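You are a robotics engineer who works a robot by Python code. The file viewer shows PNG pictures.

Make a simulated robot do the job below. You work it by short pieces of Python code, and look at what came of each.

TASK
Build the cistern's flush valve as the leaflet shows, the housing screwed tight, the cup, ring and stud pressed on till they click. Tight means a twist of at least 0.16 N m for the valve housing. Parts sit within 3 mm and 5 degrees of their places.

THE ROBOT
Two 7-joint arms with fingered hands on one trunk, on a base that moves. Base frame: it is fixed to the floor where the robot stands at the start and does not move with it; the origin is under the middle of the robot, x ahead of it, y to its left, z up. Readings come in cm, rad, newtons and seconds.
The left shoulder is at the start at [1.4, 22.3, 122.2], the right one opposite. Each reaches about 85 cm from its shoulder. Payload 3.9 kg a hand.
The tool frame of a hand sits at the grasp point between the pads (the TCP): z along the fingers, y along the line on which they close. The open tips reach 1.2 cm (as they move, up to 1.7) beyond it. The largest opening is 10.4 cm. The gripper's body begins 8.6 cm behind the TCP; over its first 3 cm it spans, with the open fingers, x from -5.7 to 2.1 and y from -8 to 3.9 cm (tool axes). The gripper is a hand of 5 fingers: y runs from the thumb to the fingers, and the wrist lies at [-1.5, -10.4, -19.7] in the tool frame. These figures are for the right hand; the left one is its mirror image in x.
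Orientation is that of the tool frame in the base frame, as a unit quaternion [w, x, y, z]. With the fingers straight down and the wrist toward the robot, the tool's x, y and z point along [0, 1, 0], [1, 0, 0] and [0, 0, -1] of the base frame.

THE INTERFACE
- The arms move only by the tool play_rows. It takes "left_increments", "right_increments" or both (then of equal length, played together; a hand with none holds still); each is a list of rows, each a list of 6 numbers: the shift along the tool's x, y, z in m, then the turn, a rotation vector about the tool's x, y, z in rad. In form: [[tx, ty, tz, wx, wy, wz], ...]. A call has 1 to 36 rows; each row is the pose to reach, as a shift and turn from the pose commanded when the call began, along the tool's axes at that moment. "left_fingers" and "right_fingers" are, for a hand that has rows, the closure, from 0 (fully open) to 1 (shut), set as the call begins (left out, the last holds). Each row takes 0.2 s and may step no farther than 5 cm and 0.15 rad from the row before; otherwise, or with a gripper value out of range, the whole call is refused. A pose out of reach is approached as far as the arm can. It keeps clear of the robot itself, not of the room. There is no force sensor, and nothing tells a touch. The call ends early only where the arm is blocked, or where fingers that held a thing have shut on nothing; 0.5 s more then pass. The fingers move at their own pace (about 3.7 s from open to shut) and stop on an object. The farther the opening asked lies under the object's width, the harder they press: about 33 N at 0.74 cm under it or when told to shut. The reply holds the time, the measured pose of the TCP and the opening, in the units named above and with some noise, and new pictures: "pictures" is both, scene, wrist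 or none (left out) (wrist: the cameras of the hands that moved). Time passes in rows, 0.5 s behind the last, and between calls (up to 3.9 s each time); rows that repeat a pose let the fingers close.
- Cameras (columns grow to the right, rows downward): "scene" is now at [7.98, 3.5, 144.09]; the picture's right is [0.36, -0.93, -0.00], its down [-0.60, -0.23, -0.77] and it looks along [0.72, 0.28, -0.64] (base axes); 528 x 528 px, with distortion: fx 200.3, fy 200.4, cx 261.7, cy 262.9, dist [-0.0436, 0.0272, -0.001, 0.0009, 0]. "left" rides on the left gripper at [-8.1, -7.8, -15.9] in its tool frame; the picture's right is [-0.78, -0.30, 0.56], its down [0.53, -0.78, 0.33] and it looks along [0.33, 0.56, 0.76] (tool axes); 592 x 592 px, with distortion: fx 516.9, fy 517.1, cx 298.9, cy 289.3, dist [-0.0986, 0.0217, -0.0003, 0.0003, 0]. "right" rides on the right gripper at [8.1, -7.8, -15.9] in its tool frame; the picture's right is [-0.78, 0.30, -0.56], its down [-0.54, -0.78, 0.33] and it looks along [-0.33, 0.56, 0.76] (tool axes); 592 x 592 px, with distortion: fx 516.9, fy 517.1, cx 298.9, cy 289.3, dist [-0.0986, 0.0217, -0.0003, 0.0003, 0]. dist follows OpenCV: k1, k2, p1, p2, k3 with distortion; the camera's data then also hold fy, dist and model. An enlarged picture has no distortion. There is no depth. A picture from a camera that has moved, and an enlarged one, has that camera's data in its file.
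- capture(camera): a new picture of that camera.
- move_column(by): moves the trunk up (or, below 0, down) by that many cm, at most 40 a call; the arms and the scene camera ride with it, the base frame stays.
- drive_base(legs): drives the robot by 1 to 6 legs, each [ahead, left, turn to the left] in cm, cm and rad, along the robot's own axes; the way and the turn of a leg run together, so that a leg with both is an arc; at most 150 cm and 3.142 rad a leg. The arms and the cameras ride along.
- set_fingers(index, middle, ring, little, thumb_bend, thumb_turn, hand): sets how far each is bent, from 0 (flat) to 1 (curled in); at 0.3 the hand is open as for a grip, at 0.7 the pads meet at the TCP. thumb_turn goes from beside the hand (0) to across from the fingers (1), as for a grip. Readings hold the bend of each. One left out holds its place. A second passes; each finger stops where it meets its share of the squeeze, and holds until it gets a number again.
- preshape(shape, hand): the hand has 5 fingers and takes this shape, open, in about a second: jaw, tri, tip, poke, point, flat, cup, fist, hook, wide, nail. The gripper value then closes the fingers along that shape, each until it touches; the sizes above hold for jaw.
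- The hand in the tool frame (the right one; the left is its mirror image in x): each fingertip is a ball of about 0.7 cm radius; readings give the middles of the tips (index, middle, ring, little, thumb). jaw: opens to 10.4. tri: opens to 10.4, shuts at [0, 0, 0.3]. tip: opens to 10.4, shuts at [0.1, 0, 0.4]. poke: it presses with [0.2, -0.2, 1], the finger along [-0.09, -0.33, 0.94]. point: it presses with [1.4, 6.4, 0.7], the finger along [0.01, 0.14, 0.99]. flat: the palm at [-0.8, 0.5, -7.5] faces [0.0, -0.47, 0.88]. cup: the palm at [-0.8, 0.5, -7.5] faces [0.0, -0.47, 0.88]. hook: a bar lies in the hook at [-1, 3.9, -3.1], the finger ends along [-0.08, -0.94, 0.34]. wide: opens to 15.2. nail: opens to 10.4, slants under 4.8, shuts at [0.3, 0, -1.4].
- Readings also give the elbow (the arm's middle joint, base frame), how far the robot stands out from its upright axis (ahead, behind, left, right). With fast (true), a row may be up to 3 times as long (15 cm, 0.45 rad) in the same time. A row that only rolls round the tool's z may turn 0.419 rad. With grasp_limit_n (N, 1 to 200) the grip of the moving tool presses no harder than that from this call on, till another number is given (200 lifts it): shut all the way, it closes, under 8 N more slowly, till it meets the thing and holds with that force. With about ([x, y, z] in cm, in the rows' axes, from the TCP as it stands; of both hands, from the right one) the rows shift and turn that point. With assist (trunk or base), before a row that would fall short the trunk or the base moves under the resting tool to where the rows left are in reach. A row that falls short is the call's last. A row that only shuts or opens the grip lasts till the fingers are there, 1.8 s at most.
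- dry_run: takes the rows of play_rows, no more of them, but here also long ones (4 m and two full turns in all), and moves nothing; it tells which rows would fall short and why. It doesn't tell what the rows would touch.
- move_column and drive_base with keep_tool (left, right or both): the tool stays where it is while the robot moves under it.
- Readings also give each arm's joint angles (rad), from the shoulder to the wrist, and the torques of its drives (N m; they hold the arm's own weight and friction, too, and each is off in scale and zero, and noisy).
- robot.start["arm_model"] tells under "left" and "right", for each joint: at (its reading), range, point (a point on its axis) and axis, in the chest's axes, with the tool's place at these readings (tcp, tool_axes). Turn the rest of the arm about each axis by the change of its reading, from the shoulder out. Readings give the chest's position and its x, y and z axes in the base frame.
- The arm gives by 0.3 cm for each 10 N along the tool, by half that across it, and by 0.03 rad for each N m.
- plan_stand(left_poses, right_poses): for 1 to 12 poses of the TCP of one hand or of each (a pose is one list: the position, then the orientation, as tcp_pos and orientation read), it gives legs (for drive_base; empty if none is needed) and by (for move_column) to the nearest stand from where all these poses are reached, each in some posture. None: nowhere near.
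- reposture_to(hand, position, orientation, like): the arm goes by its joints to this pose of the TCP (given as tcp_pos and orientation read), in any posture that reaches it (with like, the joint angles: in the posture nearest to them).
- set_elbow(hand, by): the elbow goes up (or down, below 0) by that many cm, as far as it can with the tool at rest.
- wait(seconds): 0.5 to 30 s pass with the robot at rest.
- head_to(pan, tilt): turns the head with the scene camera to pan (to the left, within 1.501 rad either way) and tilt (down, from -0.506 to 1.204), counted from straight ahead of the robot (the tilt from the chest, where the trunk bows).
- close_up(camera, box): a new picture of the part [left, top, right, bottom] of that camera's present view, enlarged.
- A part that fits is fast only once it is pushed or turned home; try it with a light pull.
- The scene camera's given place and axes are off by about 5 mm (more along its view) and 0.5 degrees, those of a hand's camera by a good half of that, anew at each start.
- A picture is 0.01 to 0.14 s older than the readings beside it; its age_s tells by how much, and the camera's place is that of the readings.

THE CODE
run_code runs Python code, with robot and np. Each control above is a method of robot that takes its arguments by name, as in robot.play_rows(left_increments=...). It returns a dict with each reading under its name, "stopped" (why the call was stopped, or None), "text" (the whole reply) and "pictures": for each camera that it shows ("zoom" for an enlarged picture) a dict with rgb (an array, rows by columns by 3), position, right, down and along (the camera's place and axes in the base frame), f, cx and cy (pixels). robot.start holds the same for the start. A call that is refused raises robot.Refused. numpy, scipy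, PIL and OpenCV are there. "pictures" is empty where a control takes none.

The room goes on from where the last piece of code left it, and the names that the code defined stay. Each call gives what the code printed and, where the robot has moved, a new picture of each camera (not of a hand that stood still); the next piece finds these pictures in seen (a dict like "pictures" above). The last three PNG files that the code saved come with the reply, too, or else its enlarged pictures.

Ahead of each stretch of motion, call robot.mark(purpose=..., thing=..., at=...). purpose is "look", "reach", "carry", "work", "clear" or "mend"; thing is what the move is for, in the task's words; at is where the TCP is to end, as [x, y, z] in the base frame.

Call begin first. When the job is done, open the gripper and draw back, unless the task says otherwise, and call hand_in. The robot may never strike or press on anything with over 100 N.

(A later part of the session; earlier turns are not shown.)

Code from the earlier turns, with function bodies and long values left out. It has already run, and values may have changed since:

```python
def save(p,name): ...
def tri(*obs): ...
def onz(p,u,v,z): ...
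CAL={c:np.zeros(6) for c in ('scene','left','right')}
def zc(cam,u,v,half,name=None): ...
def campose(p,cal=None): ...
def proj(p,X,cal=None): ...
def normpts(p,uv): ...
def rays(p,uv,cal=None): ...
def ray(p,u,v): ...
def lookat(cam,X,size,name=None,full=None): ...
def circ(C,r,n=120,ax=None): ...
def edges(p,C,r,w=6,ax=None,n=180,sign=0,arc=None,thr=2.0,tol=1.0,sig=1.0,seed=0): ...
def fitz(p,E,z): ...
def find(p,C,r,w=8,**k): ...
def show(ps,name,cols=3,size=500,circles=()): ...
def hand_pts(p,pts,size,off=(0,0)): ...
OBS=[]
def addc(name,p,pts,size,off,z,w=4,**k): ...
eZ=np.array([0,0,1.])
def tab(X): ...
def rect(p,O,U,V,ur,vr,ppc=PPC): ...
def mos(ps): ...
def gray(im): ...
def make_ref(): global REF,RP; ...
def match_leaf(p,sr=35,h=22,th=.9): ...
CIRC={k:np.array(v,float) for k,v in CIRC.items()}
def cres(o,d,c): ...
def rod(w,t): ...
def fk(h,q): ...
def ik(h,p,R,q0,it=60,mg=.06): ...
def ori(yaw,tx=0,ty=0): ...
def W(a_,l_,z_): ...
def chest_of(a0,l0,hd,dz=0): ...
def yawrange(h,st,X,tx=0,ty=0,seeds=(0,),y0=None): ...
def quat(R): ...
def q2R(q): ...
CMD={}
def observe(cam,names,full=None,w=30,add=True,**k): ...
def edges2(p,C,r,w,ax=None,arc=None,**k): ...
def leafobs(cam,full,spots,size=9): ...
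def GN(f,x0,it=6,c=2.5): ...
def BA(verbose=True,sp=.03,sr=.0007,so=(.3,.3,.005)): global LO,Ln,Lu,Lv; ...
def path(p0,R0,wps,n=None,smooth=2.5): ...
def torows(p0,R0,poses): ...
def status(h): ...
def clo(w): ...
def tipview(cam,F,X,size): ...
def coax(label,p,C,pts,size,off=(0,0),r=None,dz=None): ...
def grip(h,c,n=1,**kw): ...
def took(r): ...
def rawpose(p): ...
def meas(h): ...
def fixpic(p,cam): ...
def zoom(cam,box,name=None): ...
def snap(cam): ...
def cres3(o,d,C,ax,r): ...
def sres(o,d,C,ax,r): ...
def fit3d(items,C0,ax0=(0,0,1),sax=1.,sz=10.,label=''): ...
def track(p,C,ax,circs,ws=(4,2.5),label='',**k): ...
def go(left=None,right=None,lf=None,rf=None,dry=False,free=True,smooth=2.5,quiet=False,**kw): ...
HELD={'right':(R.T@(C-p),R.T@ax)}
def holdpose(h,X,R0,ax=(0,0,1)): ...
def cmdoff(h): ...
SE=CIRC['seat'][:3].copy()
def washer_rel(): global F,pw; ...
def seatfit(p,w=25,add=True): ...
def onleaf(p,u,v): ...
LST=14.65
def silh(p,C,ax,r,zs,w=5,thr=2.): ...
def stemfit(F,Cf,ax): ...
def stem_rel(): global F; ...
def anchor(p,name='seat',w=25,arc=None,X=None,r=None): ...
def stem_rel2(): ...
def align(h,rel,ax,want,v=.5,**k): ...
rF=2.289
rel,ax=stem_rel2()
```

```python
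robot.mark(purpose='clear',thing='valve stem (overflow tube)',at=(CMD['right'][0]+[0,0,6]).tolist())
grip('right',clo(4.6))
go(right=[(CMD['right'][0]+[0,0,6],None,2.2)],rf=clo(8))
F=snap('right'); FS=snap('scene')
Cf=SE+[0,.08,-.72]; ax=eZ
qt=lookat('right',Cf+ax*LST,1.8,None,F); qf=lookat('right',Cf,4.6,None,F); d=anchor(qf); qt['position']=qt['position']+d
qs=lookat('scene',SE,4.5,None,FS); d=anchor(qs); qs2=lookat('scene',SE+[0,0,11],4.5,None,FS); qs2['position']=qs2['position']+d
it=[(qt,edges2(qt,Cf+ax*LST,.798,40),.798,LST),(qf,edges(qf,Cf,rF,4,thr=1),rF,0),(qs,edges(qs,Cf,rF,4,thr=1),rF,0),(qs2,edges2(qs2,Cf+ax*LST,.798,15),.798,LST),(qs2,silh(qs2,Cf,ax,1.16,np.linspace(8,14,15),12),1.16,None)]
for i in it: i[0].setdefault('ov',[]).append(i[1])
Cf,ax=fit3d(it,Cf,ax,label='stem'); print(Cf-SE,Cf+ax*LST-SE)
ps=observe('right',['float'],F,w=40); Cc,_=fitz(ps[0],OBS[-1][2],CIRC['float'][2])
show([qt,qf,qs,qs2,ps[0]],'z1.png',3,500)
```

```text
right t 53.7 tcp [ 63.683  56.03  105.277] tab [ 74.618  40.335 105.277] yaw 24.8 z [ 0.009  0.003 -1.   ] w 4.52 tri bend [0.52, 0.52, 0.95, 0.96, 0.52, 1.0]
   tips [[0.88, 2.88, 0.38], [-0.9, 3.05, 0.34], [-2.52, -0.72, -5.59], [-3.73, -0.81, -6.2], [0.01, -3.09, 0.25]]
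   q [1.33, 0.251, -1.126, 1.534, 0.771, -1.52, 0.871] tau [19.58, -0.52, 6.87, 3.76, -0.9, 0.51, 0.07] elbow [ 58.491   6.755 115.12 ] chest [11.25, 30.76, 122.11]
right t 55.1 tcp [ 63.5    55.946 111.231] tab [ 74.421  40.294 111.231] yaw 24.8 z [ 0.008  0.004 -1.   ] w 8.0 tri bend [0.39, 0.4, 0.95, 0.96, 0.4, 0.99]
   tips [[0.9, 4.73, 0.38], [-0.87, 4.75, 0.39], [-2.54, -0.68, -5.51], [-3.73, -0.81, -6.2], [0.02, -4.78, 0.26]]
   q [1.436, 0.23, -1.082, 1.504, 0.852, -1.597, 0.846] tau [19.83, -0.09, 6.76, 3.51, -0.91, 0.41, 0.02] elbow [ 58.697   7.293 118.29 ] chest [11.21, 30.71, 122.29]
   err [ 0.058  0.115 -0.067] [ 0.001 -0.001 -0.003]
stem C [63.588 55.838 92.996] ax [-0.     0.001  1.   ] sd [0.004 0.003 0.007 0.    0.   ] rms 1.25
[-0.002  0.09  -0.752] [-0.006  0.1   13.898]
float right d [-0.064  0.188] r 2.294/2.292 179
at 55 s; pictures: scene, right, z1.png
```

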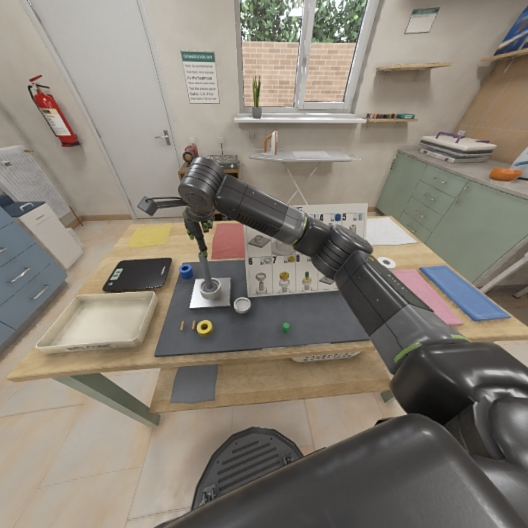

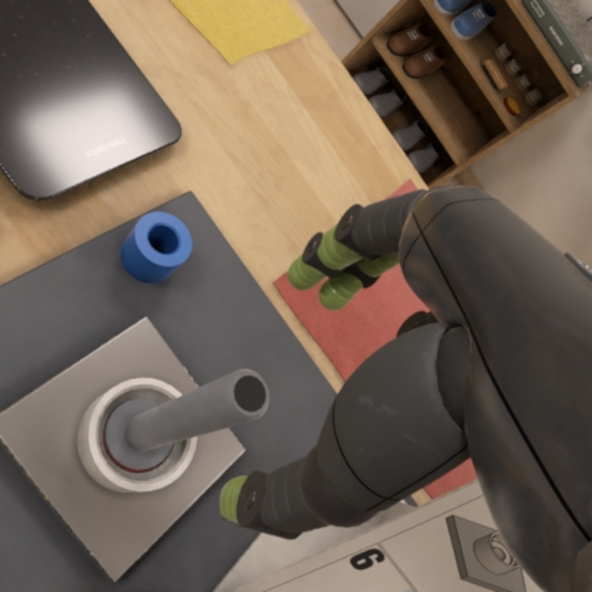

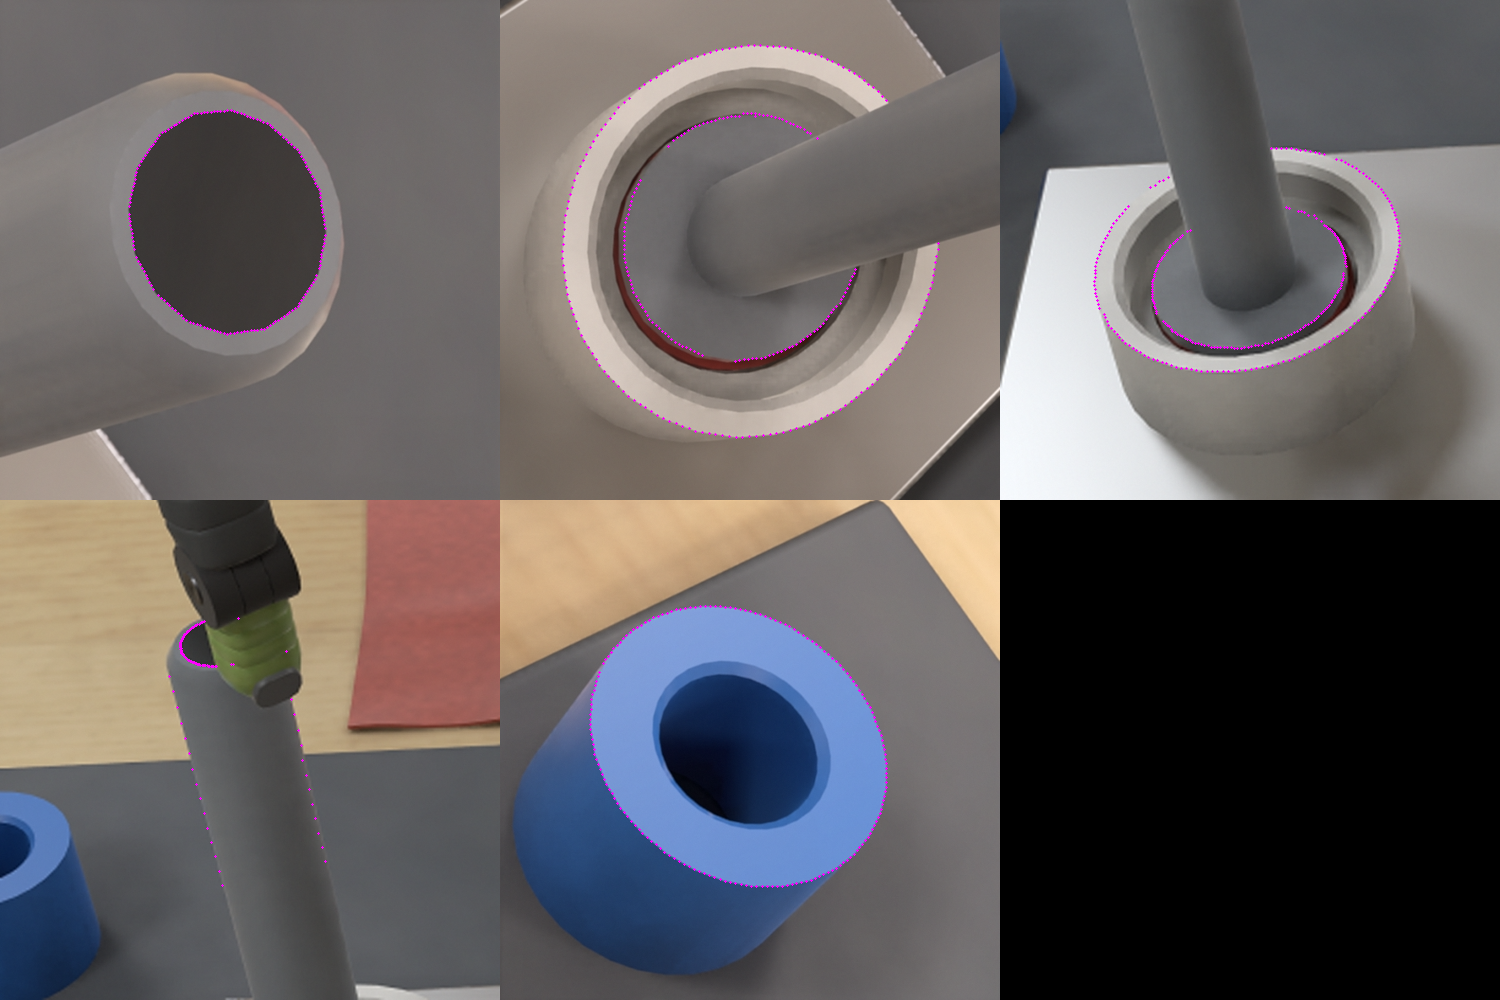

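```python
STEM=Cf+ax*LST
_,rFc=coax('float chamfer',ps[0],Cc,[(653,728),(725,661),(830,762),(760,829)],500,(500,500),dz=0)
coax('float bore',ps[0],Cc,[(725,674),(817,765),(790,703),(680,690),(800,808)],500,(500,500))
coax('float bottom',ps[0],Cc,[(514,820),(570,930),(680,974),(745,955)],500,(500,500),r=2.294)
BA(sp=.08,sr=.001,so=(.02,.02,.0003)); d=CIRC['seat'][:3]-SE; SE=CIRC['seat'][:3].copy(); STEM=STEM+d
FL=CIRC['float'][:3]; HO=CIRC['housing'][:3]; Rf=ori(22,0,-38); Rh=ori(-10)
robot.mark(purpose='reach',thing='blue float',at=(FL-[0,0,1.1]).tolist())
r=took(robot.preshape(shape='tri',hand='left')); CMD['left']=((CMD['left'][0]+meas('left')[0])/2,meas('left')[1])
wl=[(FL+W(-4,6,10),Rf),(FL+[0,0,3.6],Rf,2.5)]
wr=[(W(67,32,112),ori(20)),(W(68,-14,107),Rh),(HO+[0,0,3.6],Rh,2.5)]
go(left=wl,right=wr,dry=True)
```

```text
float chamfer dz 0.00 r 1.375 rms 0.004 z 92.80
float bore dz -0.16 r 1.234 rms 0.014 z 92.64
float bottom dz -3.73 r 2.294 rms 0.016 z 89.07
scene [ 0.207  0.157 -0.88   7.092  2.088 -5.965] sd [0.069 0.136 0.127 0.65  1.015 0.917]
left [-0.179  0.01  -0.029 -1.018 -3.527 -1.228] sd [0.118 0.105 0.155 1.238 1.155 1.296]
right [-0.102  0.125 -0.333 -0.086 -0.199 -4.385] sd [0.111 0.085 0.145 0.8   0.694 0.958]
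cup [59.202 43.782 91.803  2.7  ] sd [0.081 0.079 0.178 0.003] tab [67.507 29.403 91.803]
float [71.37  68.415 92.775  2.298] sd [0.105 0.101 0.179 0.004] tab [84.886 50.682 92.775]
housing [78.291 -3.409 99.419  2.93 ] sd [0.093 0.091 0.179 0.004] tab [ 75.536 -20.866  99.419]
ring [50.093 53.391 90.808  2.2  ] sd [0.081 0.078 0.178 0.003] tab [60.783 40.808 90.808]
seat [63.651 55.826 93.711  3.595] sd [0.09  0.087 0.178 0.004] tab [74.542 40.143 93.711]
stemtop [ 85.502   0.36  105.609   0.931] sd [0.104 0.098 0.178 0.003] tab [ 83.408 -18.808 105.609]
stud [53.531 29.406 91.918  0.848] sd [0.073 0.071 0.178 0.001] tab [58.759 16.663 91.918]
washer [60.37  31.85  89.409  2.359] sd [0.078 0.076 0.179 0.003] tab [65.972 17.513 89.409]
odo [-0.     0.002  0.   ] [0.019 0.019 0.   ]
rms circles [0.2 0.5 0.3 0.3 0.3 0.4 0.5 0.5 0.3 0.6 0.7 0.7 0.2 1.1 0.7 0.5 0.3 0.4 0.3 0.3 0.3 0.3 0.4 0.3 0.4 0.2 0.6 0.4 0.3 0.4 0.2 0.6 0.3 0.3 0.3 0.6 0.6 0.4 0.4
 0.5 0.3 0.3 0.5 0.3 0.3 0.2 0.3 0.7 0.2 0.8 0.7 0.6 0.4 0.2 0.4 0.3 0.3 0.7 0.7 0.5 0.3] leaf [0.3 0.2 0.5 0.4 0.8 0.9 0.5 0.6 0.7 0.5 0.9 1.  0.7 0.9]
view dev {('left', 0): 0.3, ('right', 0): 1.1, ('right', 2): 1.0, ('right', 5): 1.9, ('right', 6): 1.6, ('right', 7): 1.7, ('right', 9): 1.2, ('right', 10): 1.1, ('right', 11): 0.7, ('right', 12): 0.6, ('right', 14): 1.3, ('right', 15): 0.3, ('right', 18): 0.7, ('right', 19): 0.6, ('right', 25): 0.5, ('scene', 0): 0.7, ('scene', 1): 1.2, ('scene', 2): 0.6, ('scene', 3): 0.4, ('scene', 5): 0.4, ('scene', 14): 0.1}
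23 rows: every row is in reach
left fingertips at the last pose, as now bent (base frame): [[76.6, 71.0, 96.7], [76.0, 72.1, 95.5], [67.9, 72.2, 98.9], [67.1, 72.9, 98.5], [66.7, 64.9, 96.3]]
right fingertips at the last pose, as now bent (base frame): [[82.9, -2.3, 102.6], [83.0, -4.1, 102.6], [77.7, -6.0, 108.5], [77.6, -7.2, 109.2], [73.5, -3.7, 102.7]]
at 56 s; pictures: scene
```

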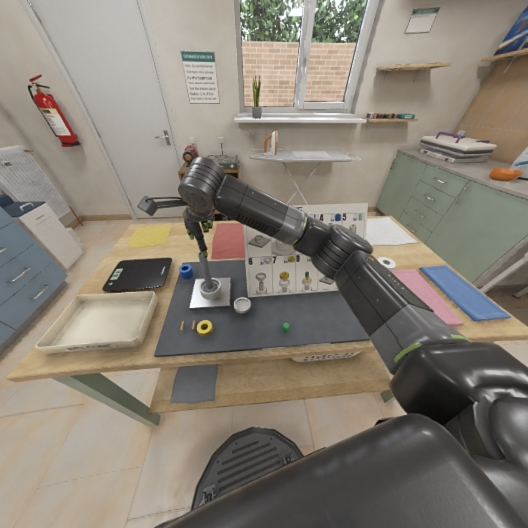

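```python
go(left=wl,right=wr,lf=clo(6.6),rf=clo(7.6))
F=snap('left'); ps=observe('left',['float','seat'],F,w=50); FR=snap('right'); ps+=observe('right',['housing'],FR,w=50); FS=snap('scene'); ps+=observe('scene',['seat','cup'],FS)
show(ps,'z1.png',3,500)
```

```text
left t 61.7 tcp [71.5   68.327 96.504] tab [84.992 50.568 96.504] yaw 22.1 z [ 0.355 -0.5   -0.79 ] w 6.63 tri bend [0.45, 0.45, 0.95, 0.96, 0.45, 0.99]
   tips [[-0.91, 3.98, 0.25], [0.88, 3.97, 0.47], [2.43, -0.73, -5.6], [3.66, -0.8, -6.13], [-0.06, -4.13, 0.4]]
   q [1.023, 0.384, -0.833, 1.148, 0.89, -0.864, 0.902] tau [18.41, 1.74, 4.98, 4.17, 0.04, 0.77, -0.01] elbow [ 40.912  65.919 106.81 ] chest [11.41, 30.38, 122.17]
   err [ 0.129 -0.088  0.129] [ 0.005 -0.001  0.003]
right t 61.7 tcp [ 78.254  -3.398 102.951] tab [ 75.503 -20.847 102.951] yaw -10.0 z [ 0.005 -0.001 -1.   ] w 7.29 tri bend [0.41, 0.41, 0.95, 0.96, 0.42, 0.99]
   tips [[0.87, 4.52, 0.3], [-0.84, 4.51, 0.39], [-2.54, -0.68, -5.51], [-3.59, -0.81, -6.12], [-0.01, -4.59, 0.38]]
   q [0.946, 1.585, -0.922, 1.607, 1.283, -0.995, 0.501] tau [8.55, 9.08, 8.13, 1.77, -0.73, 0.59, 0.05] elbow [ 34.741 -25.493 122.5  ] chest [11.41, 30.38, 122.17]
   err [-0.037  0.011 -0.068] [-0.001 -0.005 -0.001]
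float left d [ 0.085 -0.186] r 2.302/2.298 111
code6:58: RuntimeWarning: invalid value encountered in divide
  T=np.roll(uv,-1,0)-np.roll(uv,1,0); N=np.c_[T[:,1],-T[:,0]]; N/=np.linalg.norm(N,axis=1)[:,None]
seat left d [-63.651 -55.826] r 0.000/3.595 0
housing right d [ 0.108 -0.016] r 2.927/2.930 157
seat scene d [-0.022  0.001] r 3.593/3.595 155
cup scene d [-0.025 -0.003] r 2.699/2.700 178
at 62 s; pictures: scene, right, left, z1.png
```

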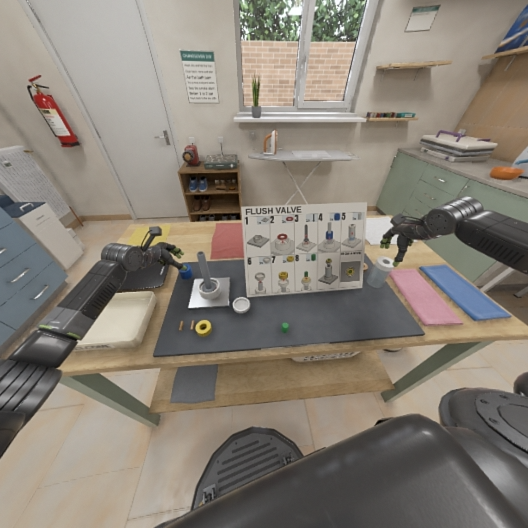

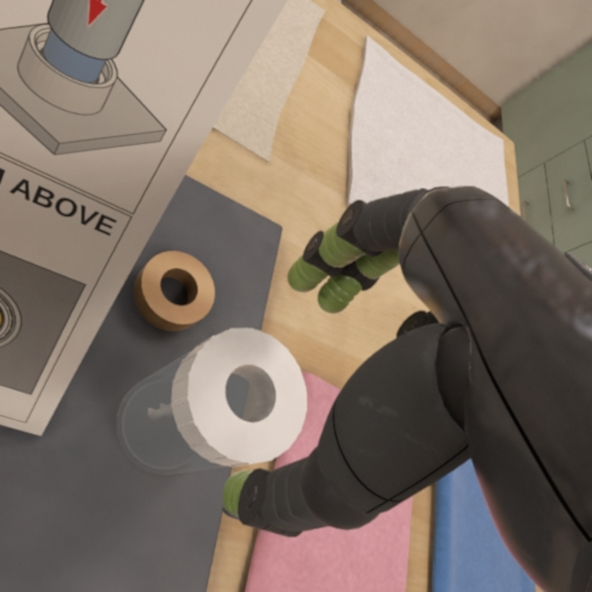

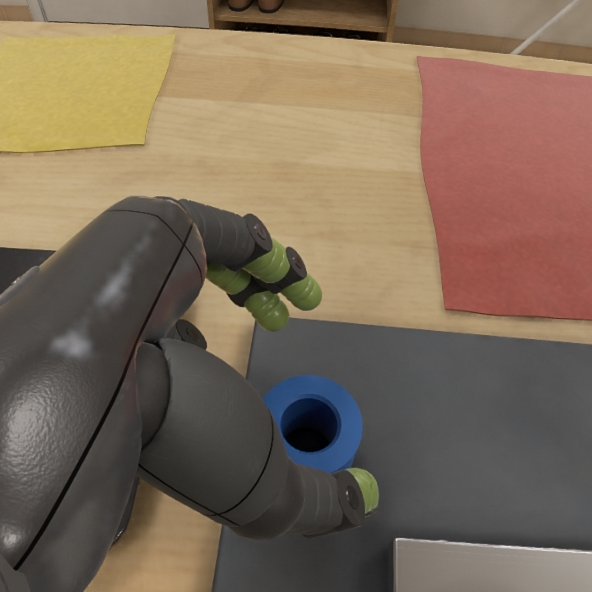

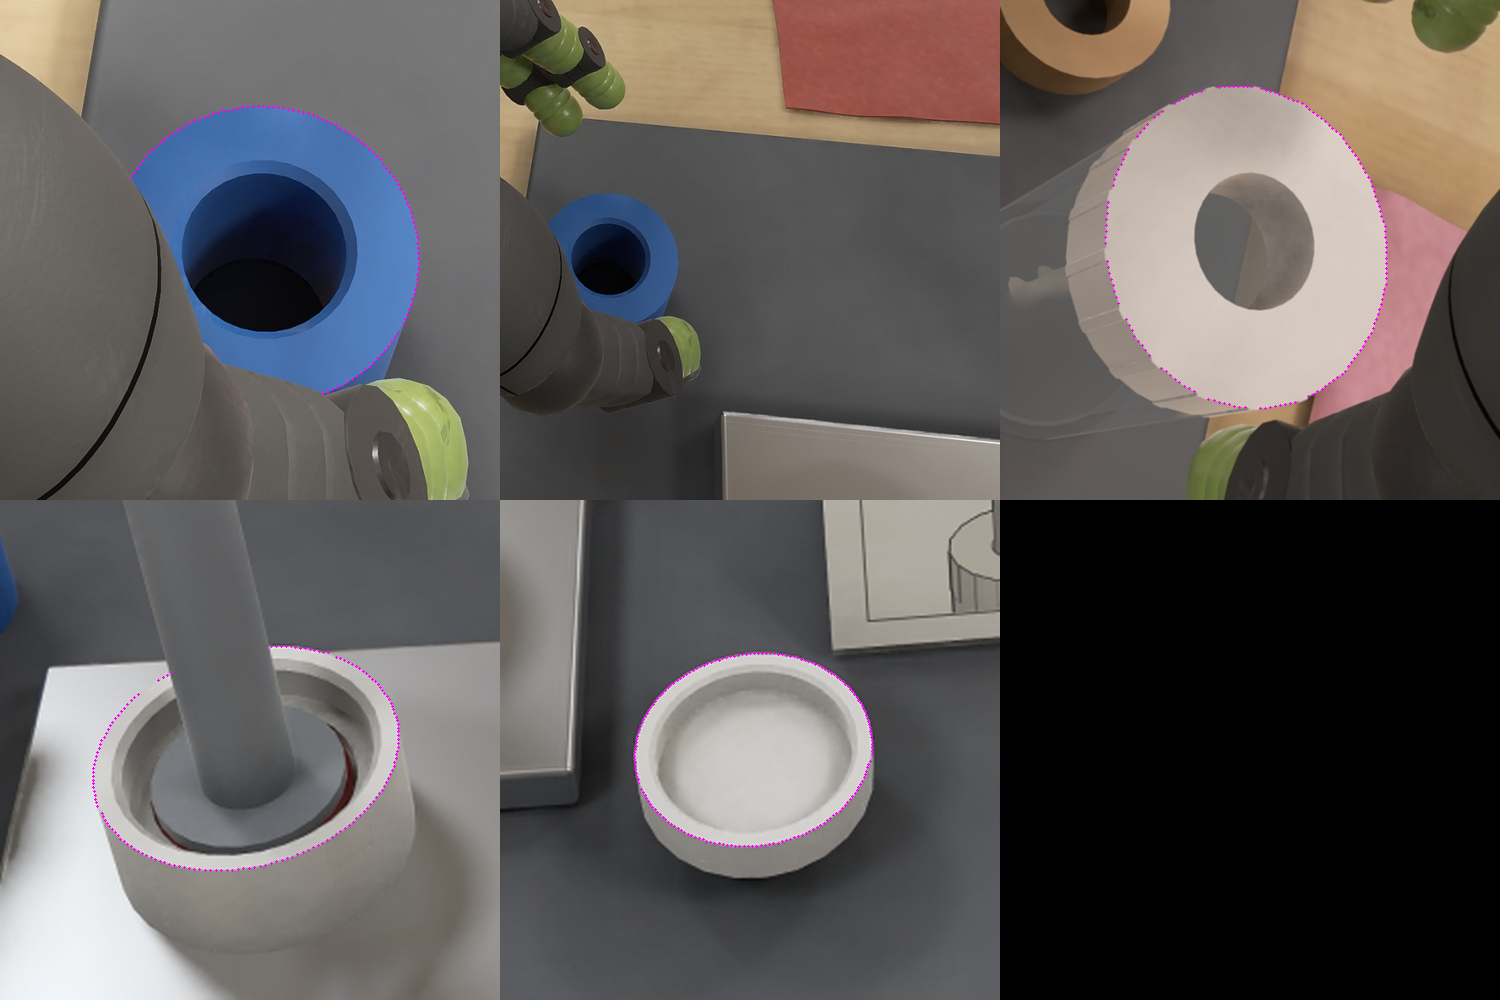

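```python
OBS[:]=[o_ for o_ in OBS if len(o_[2])>20]
BA(False,sp=.08,sr=.001,so=(.02,.02,.0003)); d=CIRC['seat'][:3]-SE; SE=CIRC['seat'][:3].copy(); STEM=STEM+d; print(CAL,d)
FL=CIRC['float'][:3]; Cc,_=fitz(ps[0],ps[0]['ov'][0],FL[2]); print(Cc-FL)
hp=ps[2]; Chh,_=fitz(hp,hp['ov'][0],CIRC['housing'][2]); HOgo=Chh+cmdoff('right'); print(HOgo-CIRC['housing'][:3])
_,rHh=coax('housing hole',hp,Chh,[(1194,238),(1250,172),(1314,245),(1260,310)],500,(1000,0),dz=0)
tgt=Cc+cmdoff('left')-[0,0,1.35]-CMD['left'][1]@[0,0,.35]; print(tgt)
go(left=[(tgt+[0,0,3],None,1.6),(tgt,None,1.4)],lf=clo(5.8))
r=grip('left',1,grasp_limit_n=10)
show([lookat('left',FL,4),lookat('scene',FL,5)],'z1.png',2,600)
```

```text
{'scene': array([ 0.234,  0.059, -0.952,  0.007,  0.002, -0.006]), 'left': array([-0.27 , -0.05 , -0.115, -0.001, -0.004, -0.001]), 'right': array([-0.003,  0.109, -0.428, -0.   , -0.   , -0.004])} [ 0.024 -0.041  0.138]
[ 0.018 -0.049  0.   ]
[ 0.117 -0.022  0.051]
housing hole dz 0.00 r 1.258 rms 0.002 z 99.55
[71.192 68.562 91.746]
left t 63.3 tcp [71.321 68.567 91.862] tab [84.872 50.842 91.862] yaw 22.2 z [ 0.355 -0.5   -0.79 ] w 5.78 tri bend [0.47, 0.48, 0.95, 0.96, 0.48, 1.0]
   tips [[-0.9, 3.59, 0.44], [0.82, 3.55, 0.43], [2.43, -0.73, -5.6], [3.72, -0.78, -6.18], [-0.02, -3.7, 0.33]]
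   q [0.962, 0.363, -0.834, 1.08, 0.892, -0.771, 0.845] tau [17.46, 0.98, 4.76, 4.25, 0.06, 0.88, -0.06] elbow [ 40.25   65.137 105.09 ] chest [11.42, 30.38, 122.17]
   err [0.13  0.005 0.116] [ 0.003 -0.     0.002]
left t 65.0 tcp [71.315 68.574 91.882] tab [84.868 50.85  91.882] yaw 22.2 z [ 0.355 -0.5   -0.79 ] w 3.94 tri bend [0.56, 0.56, 0.99, 1.0, 0.55, 1.0]
   tips [[-0.87, 2.63, 0.46], [0.91, 2.47, 0.27], [2.43, -0.62, -6.12], [3.6, -0.81, -6.68], [-0.02, -2.94, 0.26]]
   q [0.962, 0.363, -0.834, 1.08, 0.89, -0.771, 0.846] tau [17.65, 0.99, 4.82, 4.41, 0.04, 0.82, -0.03] elbow [ 40.25   65.137 105.09 ] chest [11.42, 30.38, 122.17]
at 65 s; pictures: scene, left, z1.png
```

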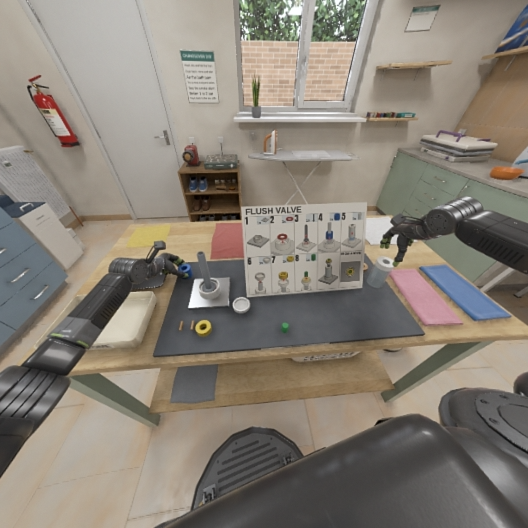

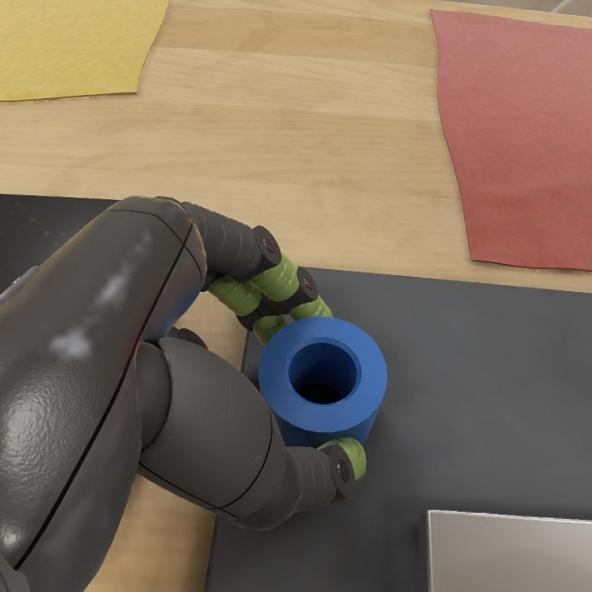

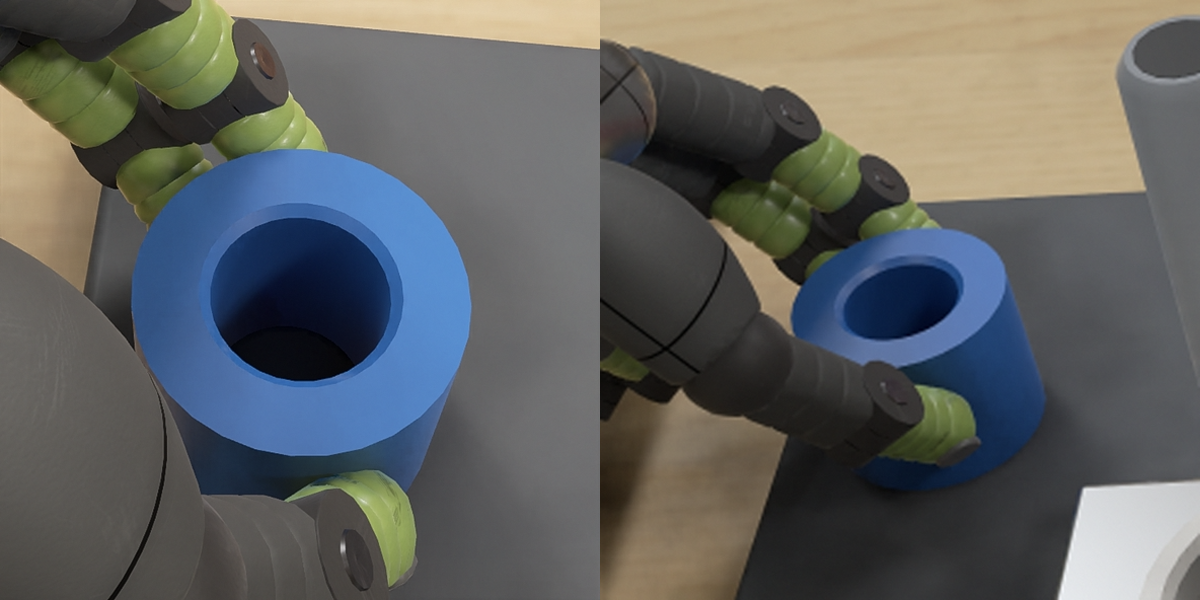

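```python
rFl=CIRC['float'][3]; HF=3.73; rFc=1.375*rFl/2.294
def floatfit(C,ax,init=None):
    F=snap('left'); q=lookat('left',C-ax,3.6,None,F)
    if init is None:
        E=edges2(q,C,rFl,25,ax=ax); C,ax=fit3d([(q,E,rFl,0)],C,ax,sax=.05)
    C,ax,it=track(q,C,ax,[(rFl,0,None),(rFc,0,None)],ws=(5,3,2),label='float'); p,R=meas('left'); HELD['left']=(R.T@(C-p),R.T@ax); print(HELD['left'])
    return C,ax,q,it
q=lookat('left',FL,4)
C,ax=fit3d([(q,hand_pts(q,[(132,295),(295,149),(471,310),(310,456),(420,192),(175,408)],600),rFl,0),(q,hand_pts(q,[(200,293),(298,203),(403,298),(303,387)],600),rFc,0)],FL)
C,ax,q,it=floatfit(C,ax,1)
robot.mark(purpose='carry',thing='blue float',at=[*SE[:2],95.8])
P1,R1=holdpose('left',STEM+[0,0,HF+2.0],CMD['left'][1]); print(tab(P1),R1.T@eZ)
wl=[(CMD['left'][0]+[0,0,3],None,1.5),(P1+W(6,7,0.5),R1),(P1,R1,2.2)]
go(left=wl,dry=True)
```

```text
float C [71.415 68.354 92.988] ax [-0.007  0.007  1.   ] sd [0.012 0.003 0.024 0.005 0.005] rms 0.44
(array([-0.865, -0.042, -0.728]), array([-0.605,  0.001, -0.796]))
[ 74.518  40.443 112.373] [-0.605  0.001 -0.796]
14 rows: every row is in reach
left fingertips at the last pose, as now bent (base frame): [[66.2, 56.8, 112.6], [65.3, 58.0, 111.6], [59.8, 60.3, 115.8], [58.9, 61.3, 115.5], [61.3, 54.3, 112.1]]
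at 65 s; pictures: scene, 255_zoom.png, 257_zoom.png
```

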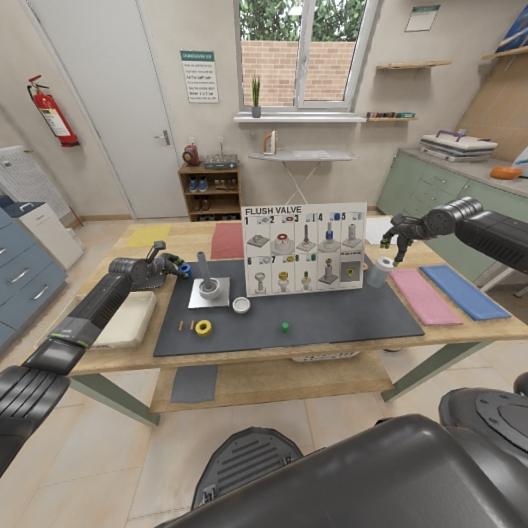

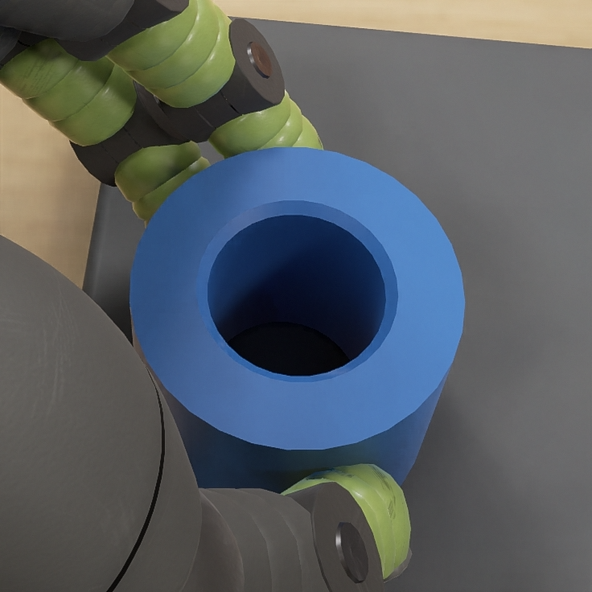

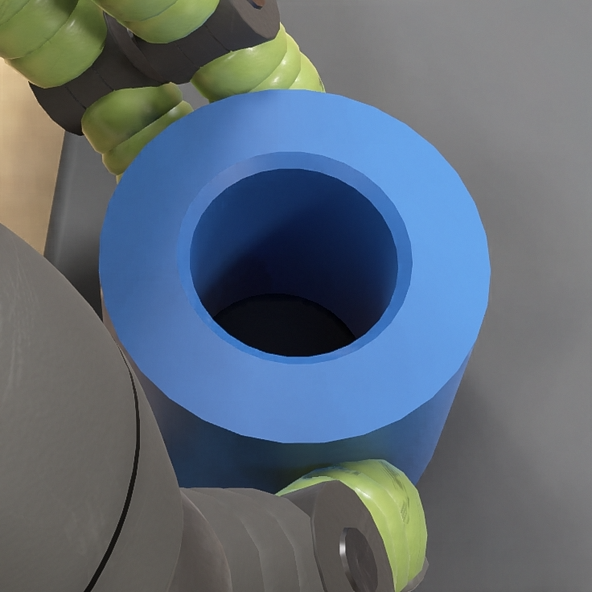

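```python
go(left=wl)
p,R=meas('left'); C,ax,q,it=floatfit(p+R@HELD['left'][0],R@HELD['left'][1])
F=snap('left'); FS=snap('scene')
q2=lookat('left',STEM-[0,0,2],4.5,None,F); qs=lookat('scene',STEM+[0,0,2],5,None,FS)
show([q,q2,qs],'z1.png',3,550)
```

```text
left t 68.2 tcp [ 63.548  56.138 112.369] tab [ 74.512  40.47  112.369] yaw 22.2 z [ 0.348 -0.497 -0.795] w 3.87 tri bend [0.56, 0.56, 1.0, 1.0, 0.55, 1.0]
   tips [[-0.87, 2.63, 0.46], [0.91, 2.5, 0.35], [2.45, -0.52, -6.53], [3.71, -0.49, -7.14], [-0.02, -2.94, 0.26]]
   q [1.164, 0.421, -0.833, 1.766, 0.785, -1.388, 1.4] tau [16.26, -0.04, 5.9, 2.3, -0.33, 0.68, -0.08] elbow [ 42.213  67.743 111.06 ] chest [11.4, 30.35, 122.14]
   err [-0.013  0.025 -0.005] [-0.003  0.     0.002]
float C [ 63.653  55.955 113.449] ax [-0.012  0.036  0.999] sd [0.012 0.003 0.024 0.005 0.005] rms 0.46
(array([-0.822, -0.021, -0.731]), array([-0.577,  0.01 , -0.816]))
at 68 s; pictures: scene, left, z1.png
```

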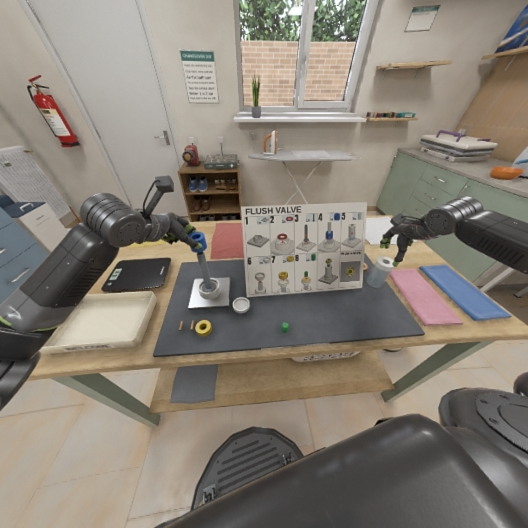

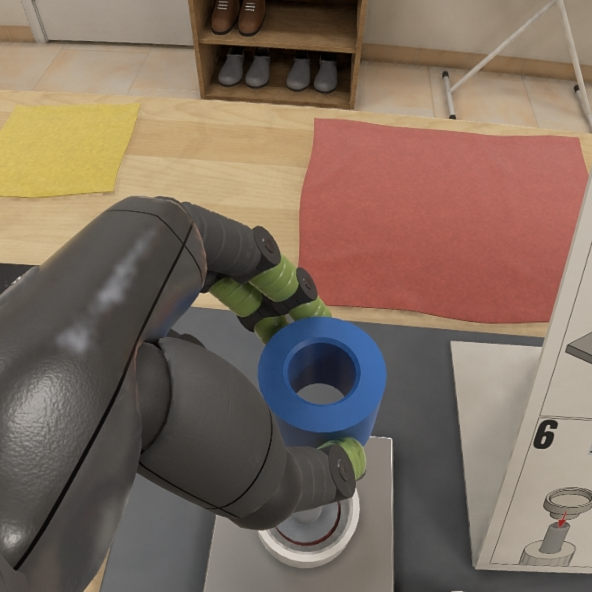

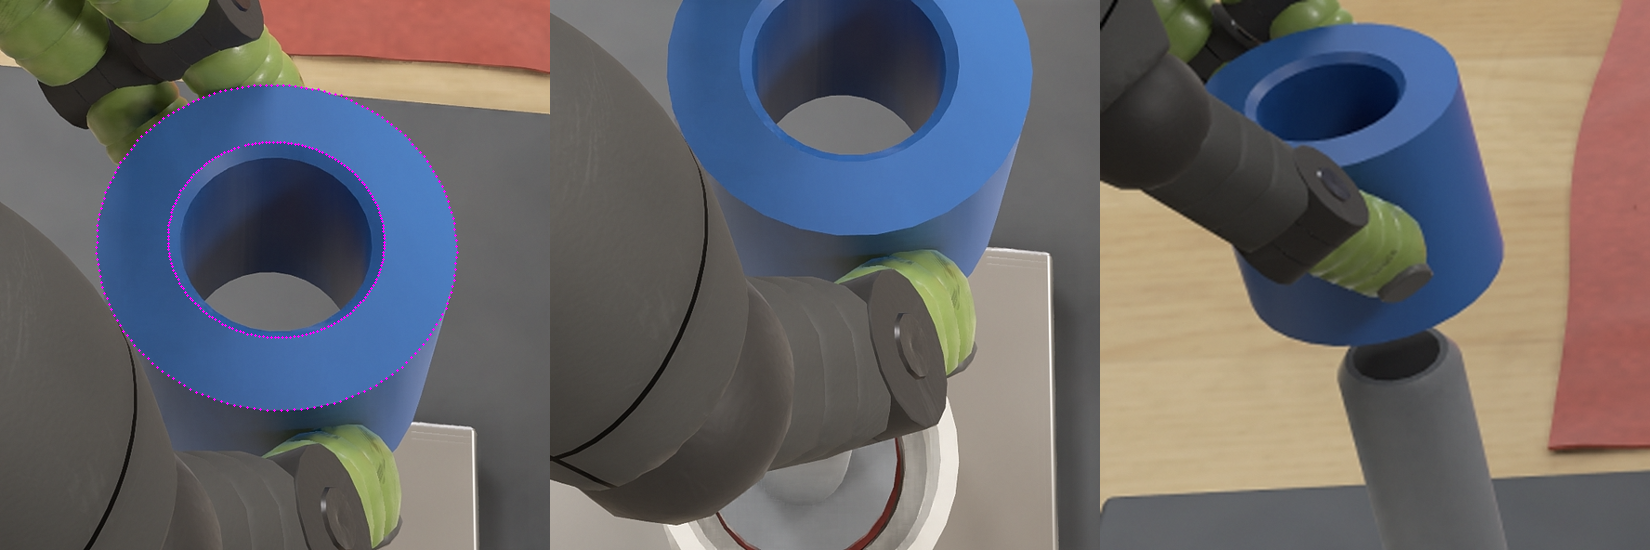

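```python
def anch_pics(cam,spots,arc=None,w=25):
    F=snap(cam); qa=lookat(cam,SE,4.6,None,F); d=anchor(qa,arc=arc,w=w); out=[qa]; print(cam,'anchor',d)
    for X,s in spots:
        q=lookat(cam,X,s,None,F); q['position']=q['position']+d; out.append(q)
    return out,d
def multifit(spec,C,ax,ws=(1,.5),label='',**k):
    """spec: (pic,r,dz or list of heights for silhouettes,w,arc,thr)"""
    for f in ws:
        it=[]
        for q,r_,dz,w,arc,thr in spec:
            if np.isscalar(dz): it.append((q,edges(q,C+dz*ax,r_,max(2,w*f),ax=ax,arc=arc,thr=thr),r_,dz))
            else: it.append((q,silh(q,C,ax,r_,dz,max(2,w*f),thr),r_,None)); q['ov'].pop()
        it=[i for i in it if len(i[1])>2]; C,ax=fit3d(it,C,ax,label=label if f==ws[-1] else '',**k)
    for i in it: i[0].setdefault('ov',[]).append(i[1])
    return C,ax
def float_rel():
    p,R=meas('left'); C=p+R@HELD['left'][0]; ax=R@HELD['left'][1]
    (la,lq),d=anch_pics('left',[(C-ax,3.6)],arc=[(-55,125)],w=35); (sa,sq),_=anch_pics('scene',[(C-[0,0,3.5],5)])
    C=C+d
    C1,ax1=multifit([(lq,rFl,0,5,None,1.5),(lq,rFc,0,5,None,1.),(lq,rFl,np.linspace(-3.3,-.5,12),6,None,2)],C,ax,label='left only')
    C,ax=multifit([(lq,rFl,0,4,None,1.5),(lq,rFc,0,4,None,1.),(lq,rFl,np.linspace(-3.3,-.5,12),4,None,2),(sq,rFl,0,10,[(0,180),(-180,-130)],1.5),(sq,rFl,-HF,10,[(-80,80)],3),(sq,rFl,np.linspace(-3.6,-3.1,4),10,None,3)],C1,ax1,label='both')
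    o,dd=rays(sq,silh(sq,STEM,eZ,1.16,np.linspace(-2.5,-.6,8),8)); print('stem silhouettes',sres(o,dd,STEM,eZ,0).reshape(2,-1).mean(1) if len(dd)==16 else len(dd))
    print('bottom rel',C-HF*ax-STEM,'left only',C1-HF*ax1-STEM); show([la,lq,sa,sq],'z1.png',2,600,circles=[(STEM,.8)]); return C-STEM,ax
rel,ax=float_rel()
```

```text
left anchor [0.039 0.075 0.09 ]
scene anchor [ 0.02  -0.003 -0.003]
left only C [ 63.7    56.032 113.524] ax [-0.015  0.037  0.999] sd [0.009 0.003 0.019 0.004 0.002] rms 0.55
both C [ 63.716  56.033 113.486] ax [-0.016  0.038  0.999] sd [0.004 0.002 0.006 0.002 0.001] rms 1.01
stem silhouettes [1.149 1.147]
bottom rel [0.108 0.007 2.012] left only [0.087 0.009 2.05 ]
at 68 s; pictures: z1.png
```

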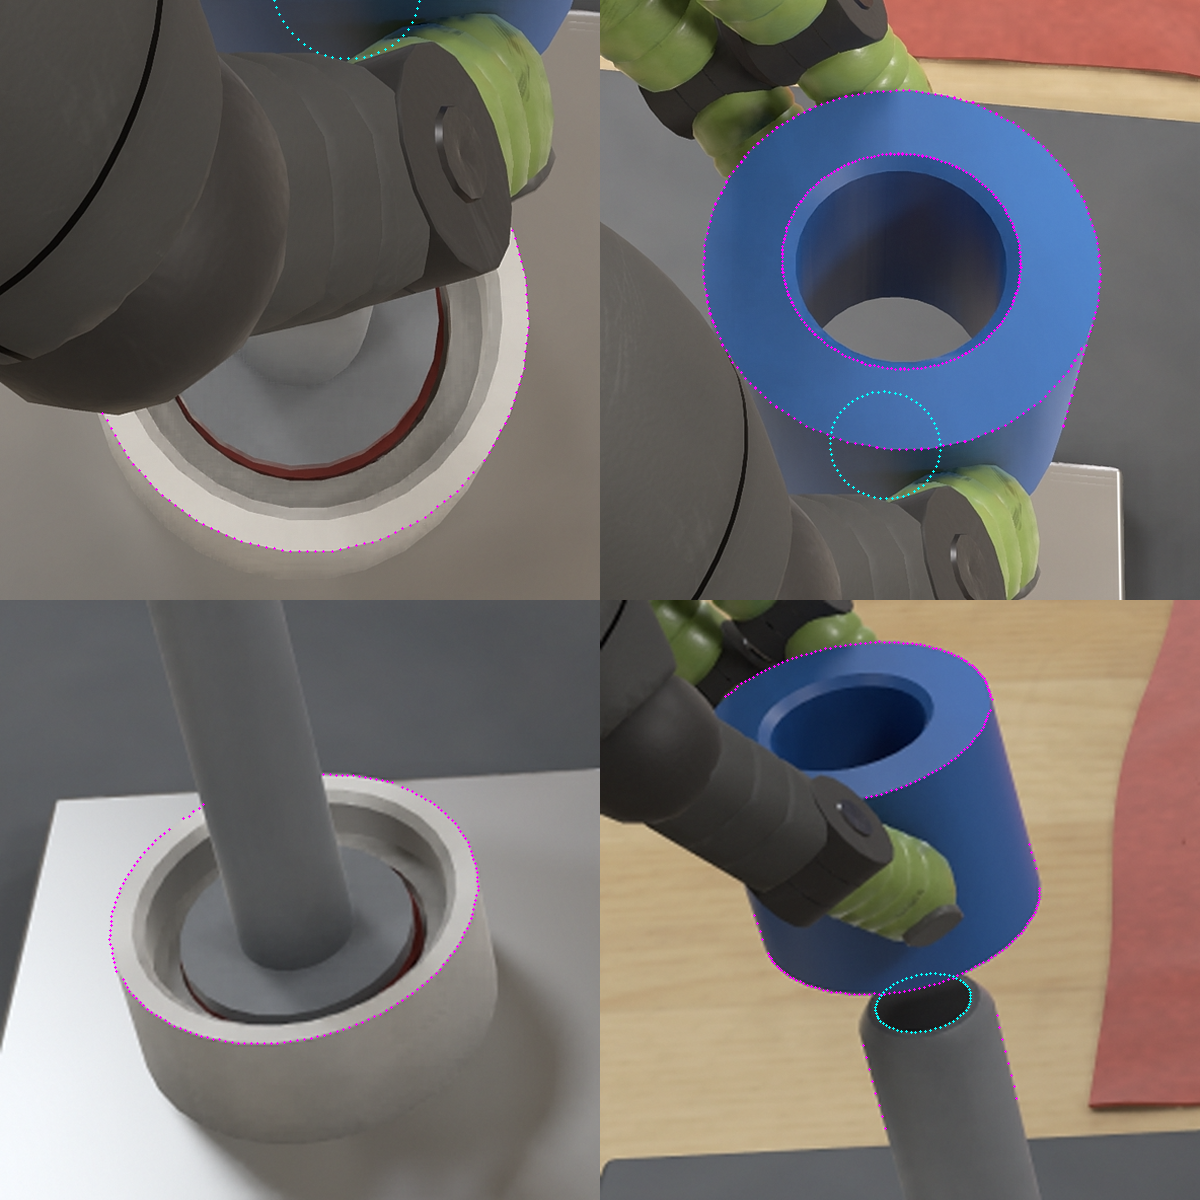

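```python
go(left=[align('left',rel,ax,[0,0,HF+.6],.6),align('left',rel,ax,[0,0,HF-1],.5),align('left',rel,ax,[0,0,0.3],1.)],free=False)
rel,ax=float_rel()
```

```text
left t 70.7 tcp [ 63.513  55.916 106.973] tab [ 74.428  40.262 106.973] yaw 22.0 z [ 0.334 -0.467 -0.819] w 3.91 tri bend [0.56, 0.57, 1.0, 1.0, 0.55, 1.0]
   tips [[-0.87, 2.63, 0.46], [0.93, 2.56, 0.26], [2.52, -0.39, -6.5], [3.71, -0.49, -7.14], [-0.08, -2.97, 0.29]]
   q [1.087, 0.438, -0.902, 1.777, 0.705, -1.321, 1.407] tau [14.89, 0.76, 5.98, 2.26, -0.48, 0.74, -0.09] elbow [ 41.025  67.75  109.07 ] chest [11.39, 30.35, 122.19]
   err [ 0.02  -0.095  0.03 ] [-0.001  0.001 -0.001]
left anchor [-0.02   0.137  0.098]
scene anchor [0.019 0.009 0.003]
left only C [ 63.67   55.792 108.157] ax [ 0.03  -0.021  0.999] sd [0.009 0.003 0.018 0.004 0.002] rms 0.47
both C [ 63.698  55.798 108.096] ax [ 0.023 -0.017  1.   ] sd [0.004 0.002 0.007 0.002 0.001] rms 1.09
stem silhouettes 2
bottom rel [-0.058 -0.024 -3.379] left only [-0.11  -0.013 -3.317]
at 71 s; pictures: scene, left, z1.png
```

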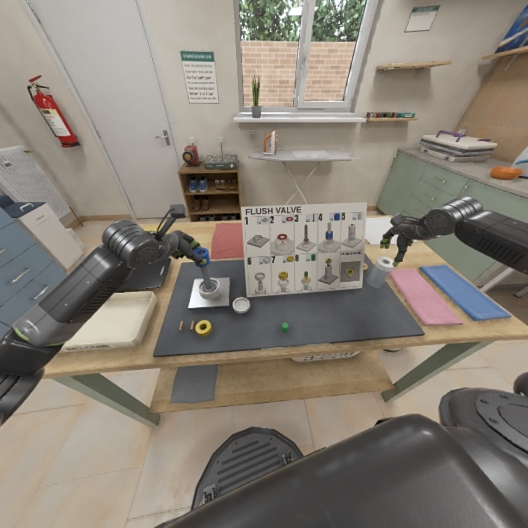

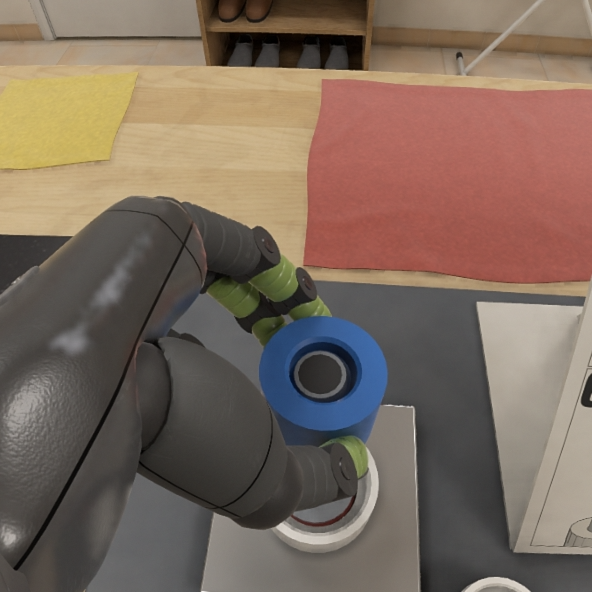

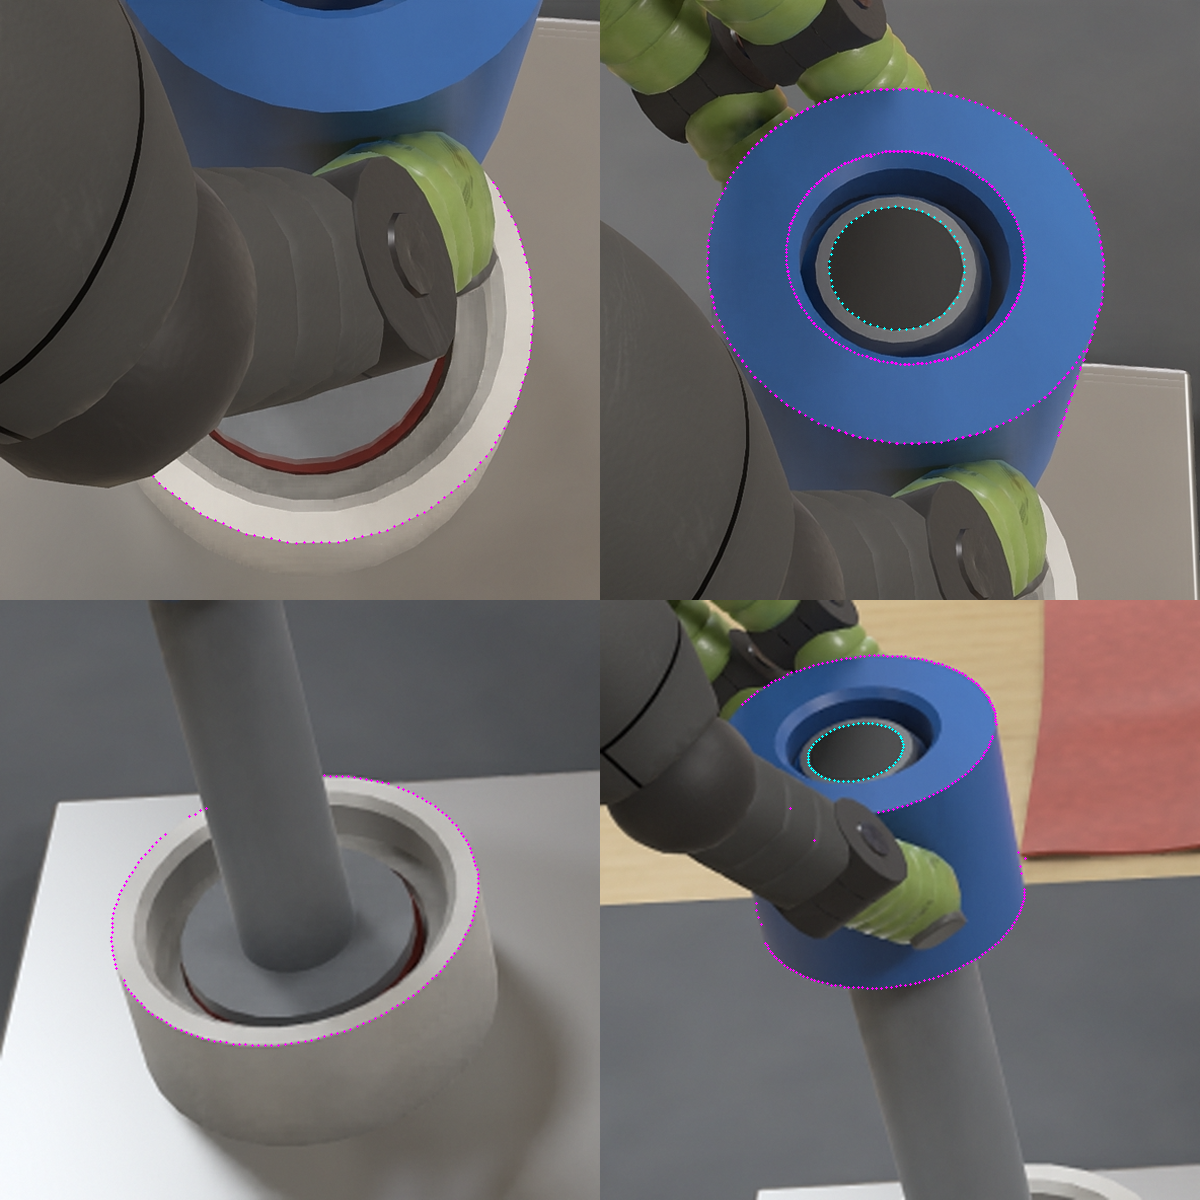

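```python
a_=ax*[.6,.6,1]; a_/=np.linalg.norm(a_)
go(left=[align('left',rel,a_,[0,-.02,-1],1.),align('left',rel,a_,[0,-.03,-9.5],1.6),align('left',rel,a_,[0,-.04,-10.85],.6)],free=False)
FS=snap('scene'); show([lookat('scene',SE+[0,0,6],10,None,FS),lookat('scene',SE+[0,0,1],5,None,FS),lookat('left',SE+[0,0,1],5)],'z1.png',3,550,circles=[(STEM,.8),(STEM-[0,0,LST-HF],rFl)])
```

```text
left t 73.7 tcp [63.545 56.101 95.855] tab [74.5   40.436 95.855] yaw 22.1 z [ 0.347 -0.47  -0.811] w 3.88 tri bend [0.56, 0.56, 1.0, 1.0, 0.55, 1.0]
   tips [[-0.87, 2.63, 0.46], [0.93, 2.56, 0.26], [2.52, -0.39, -6.5], [3.71, -0.49, -7.14], [-0.05, -2.86, 0.29]]
   q [0.88, 0.459, -0.972, 1.717, 0.536, -1.075, 1.414] tau [13.74, 0.57, 5.23, 3.4, -0.28, 0.39, -0.13] elbow [ 37.19   67.359 103.51 ] chest [11.36, 30.33, 122.19]
   err [0.067 0.054 0.115] [ 0.004 -0.001 -0.   ]
at 74 s; pictures: scene, left, z1.png
```

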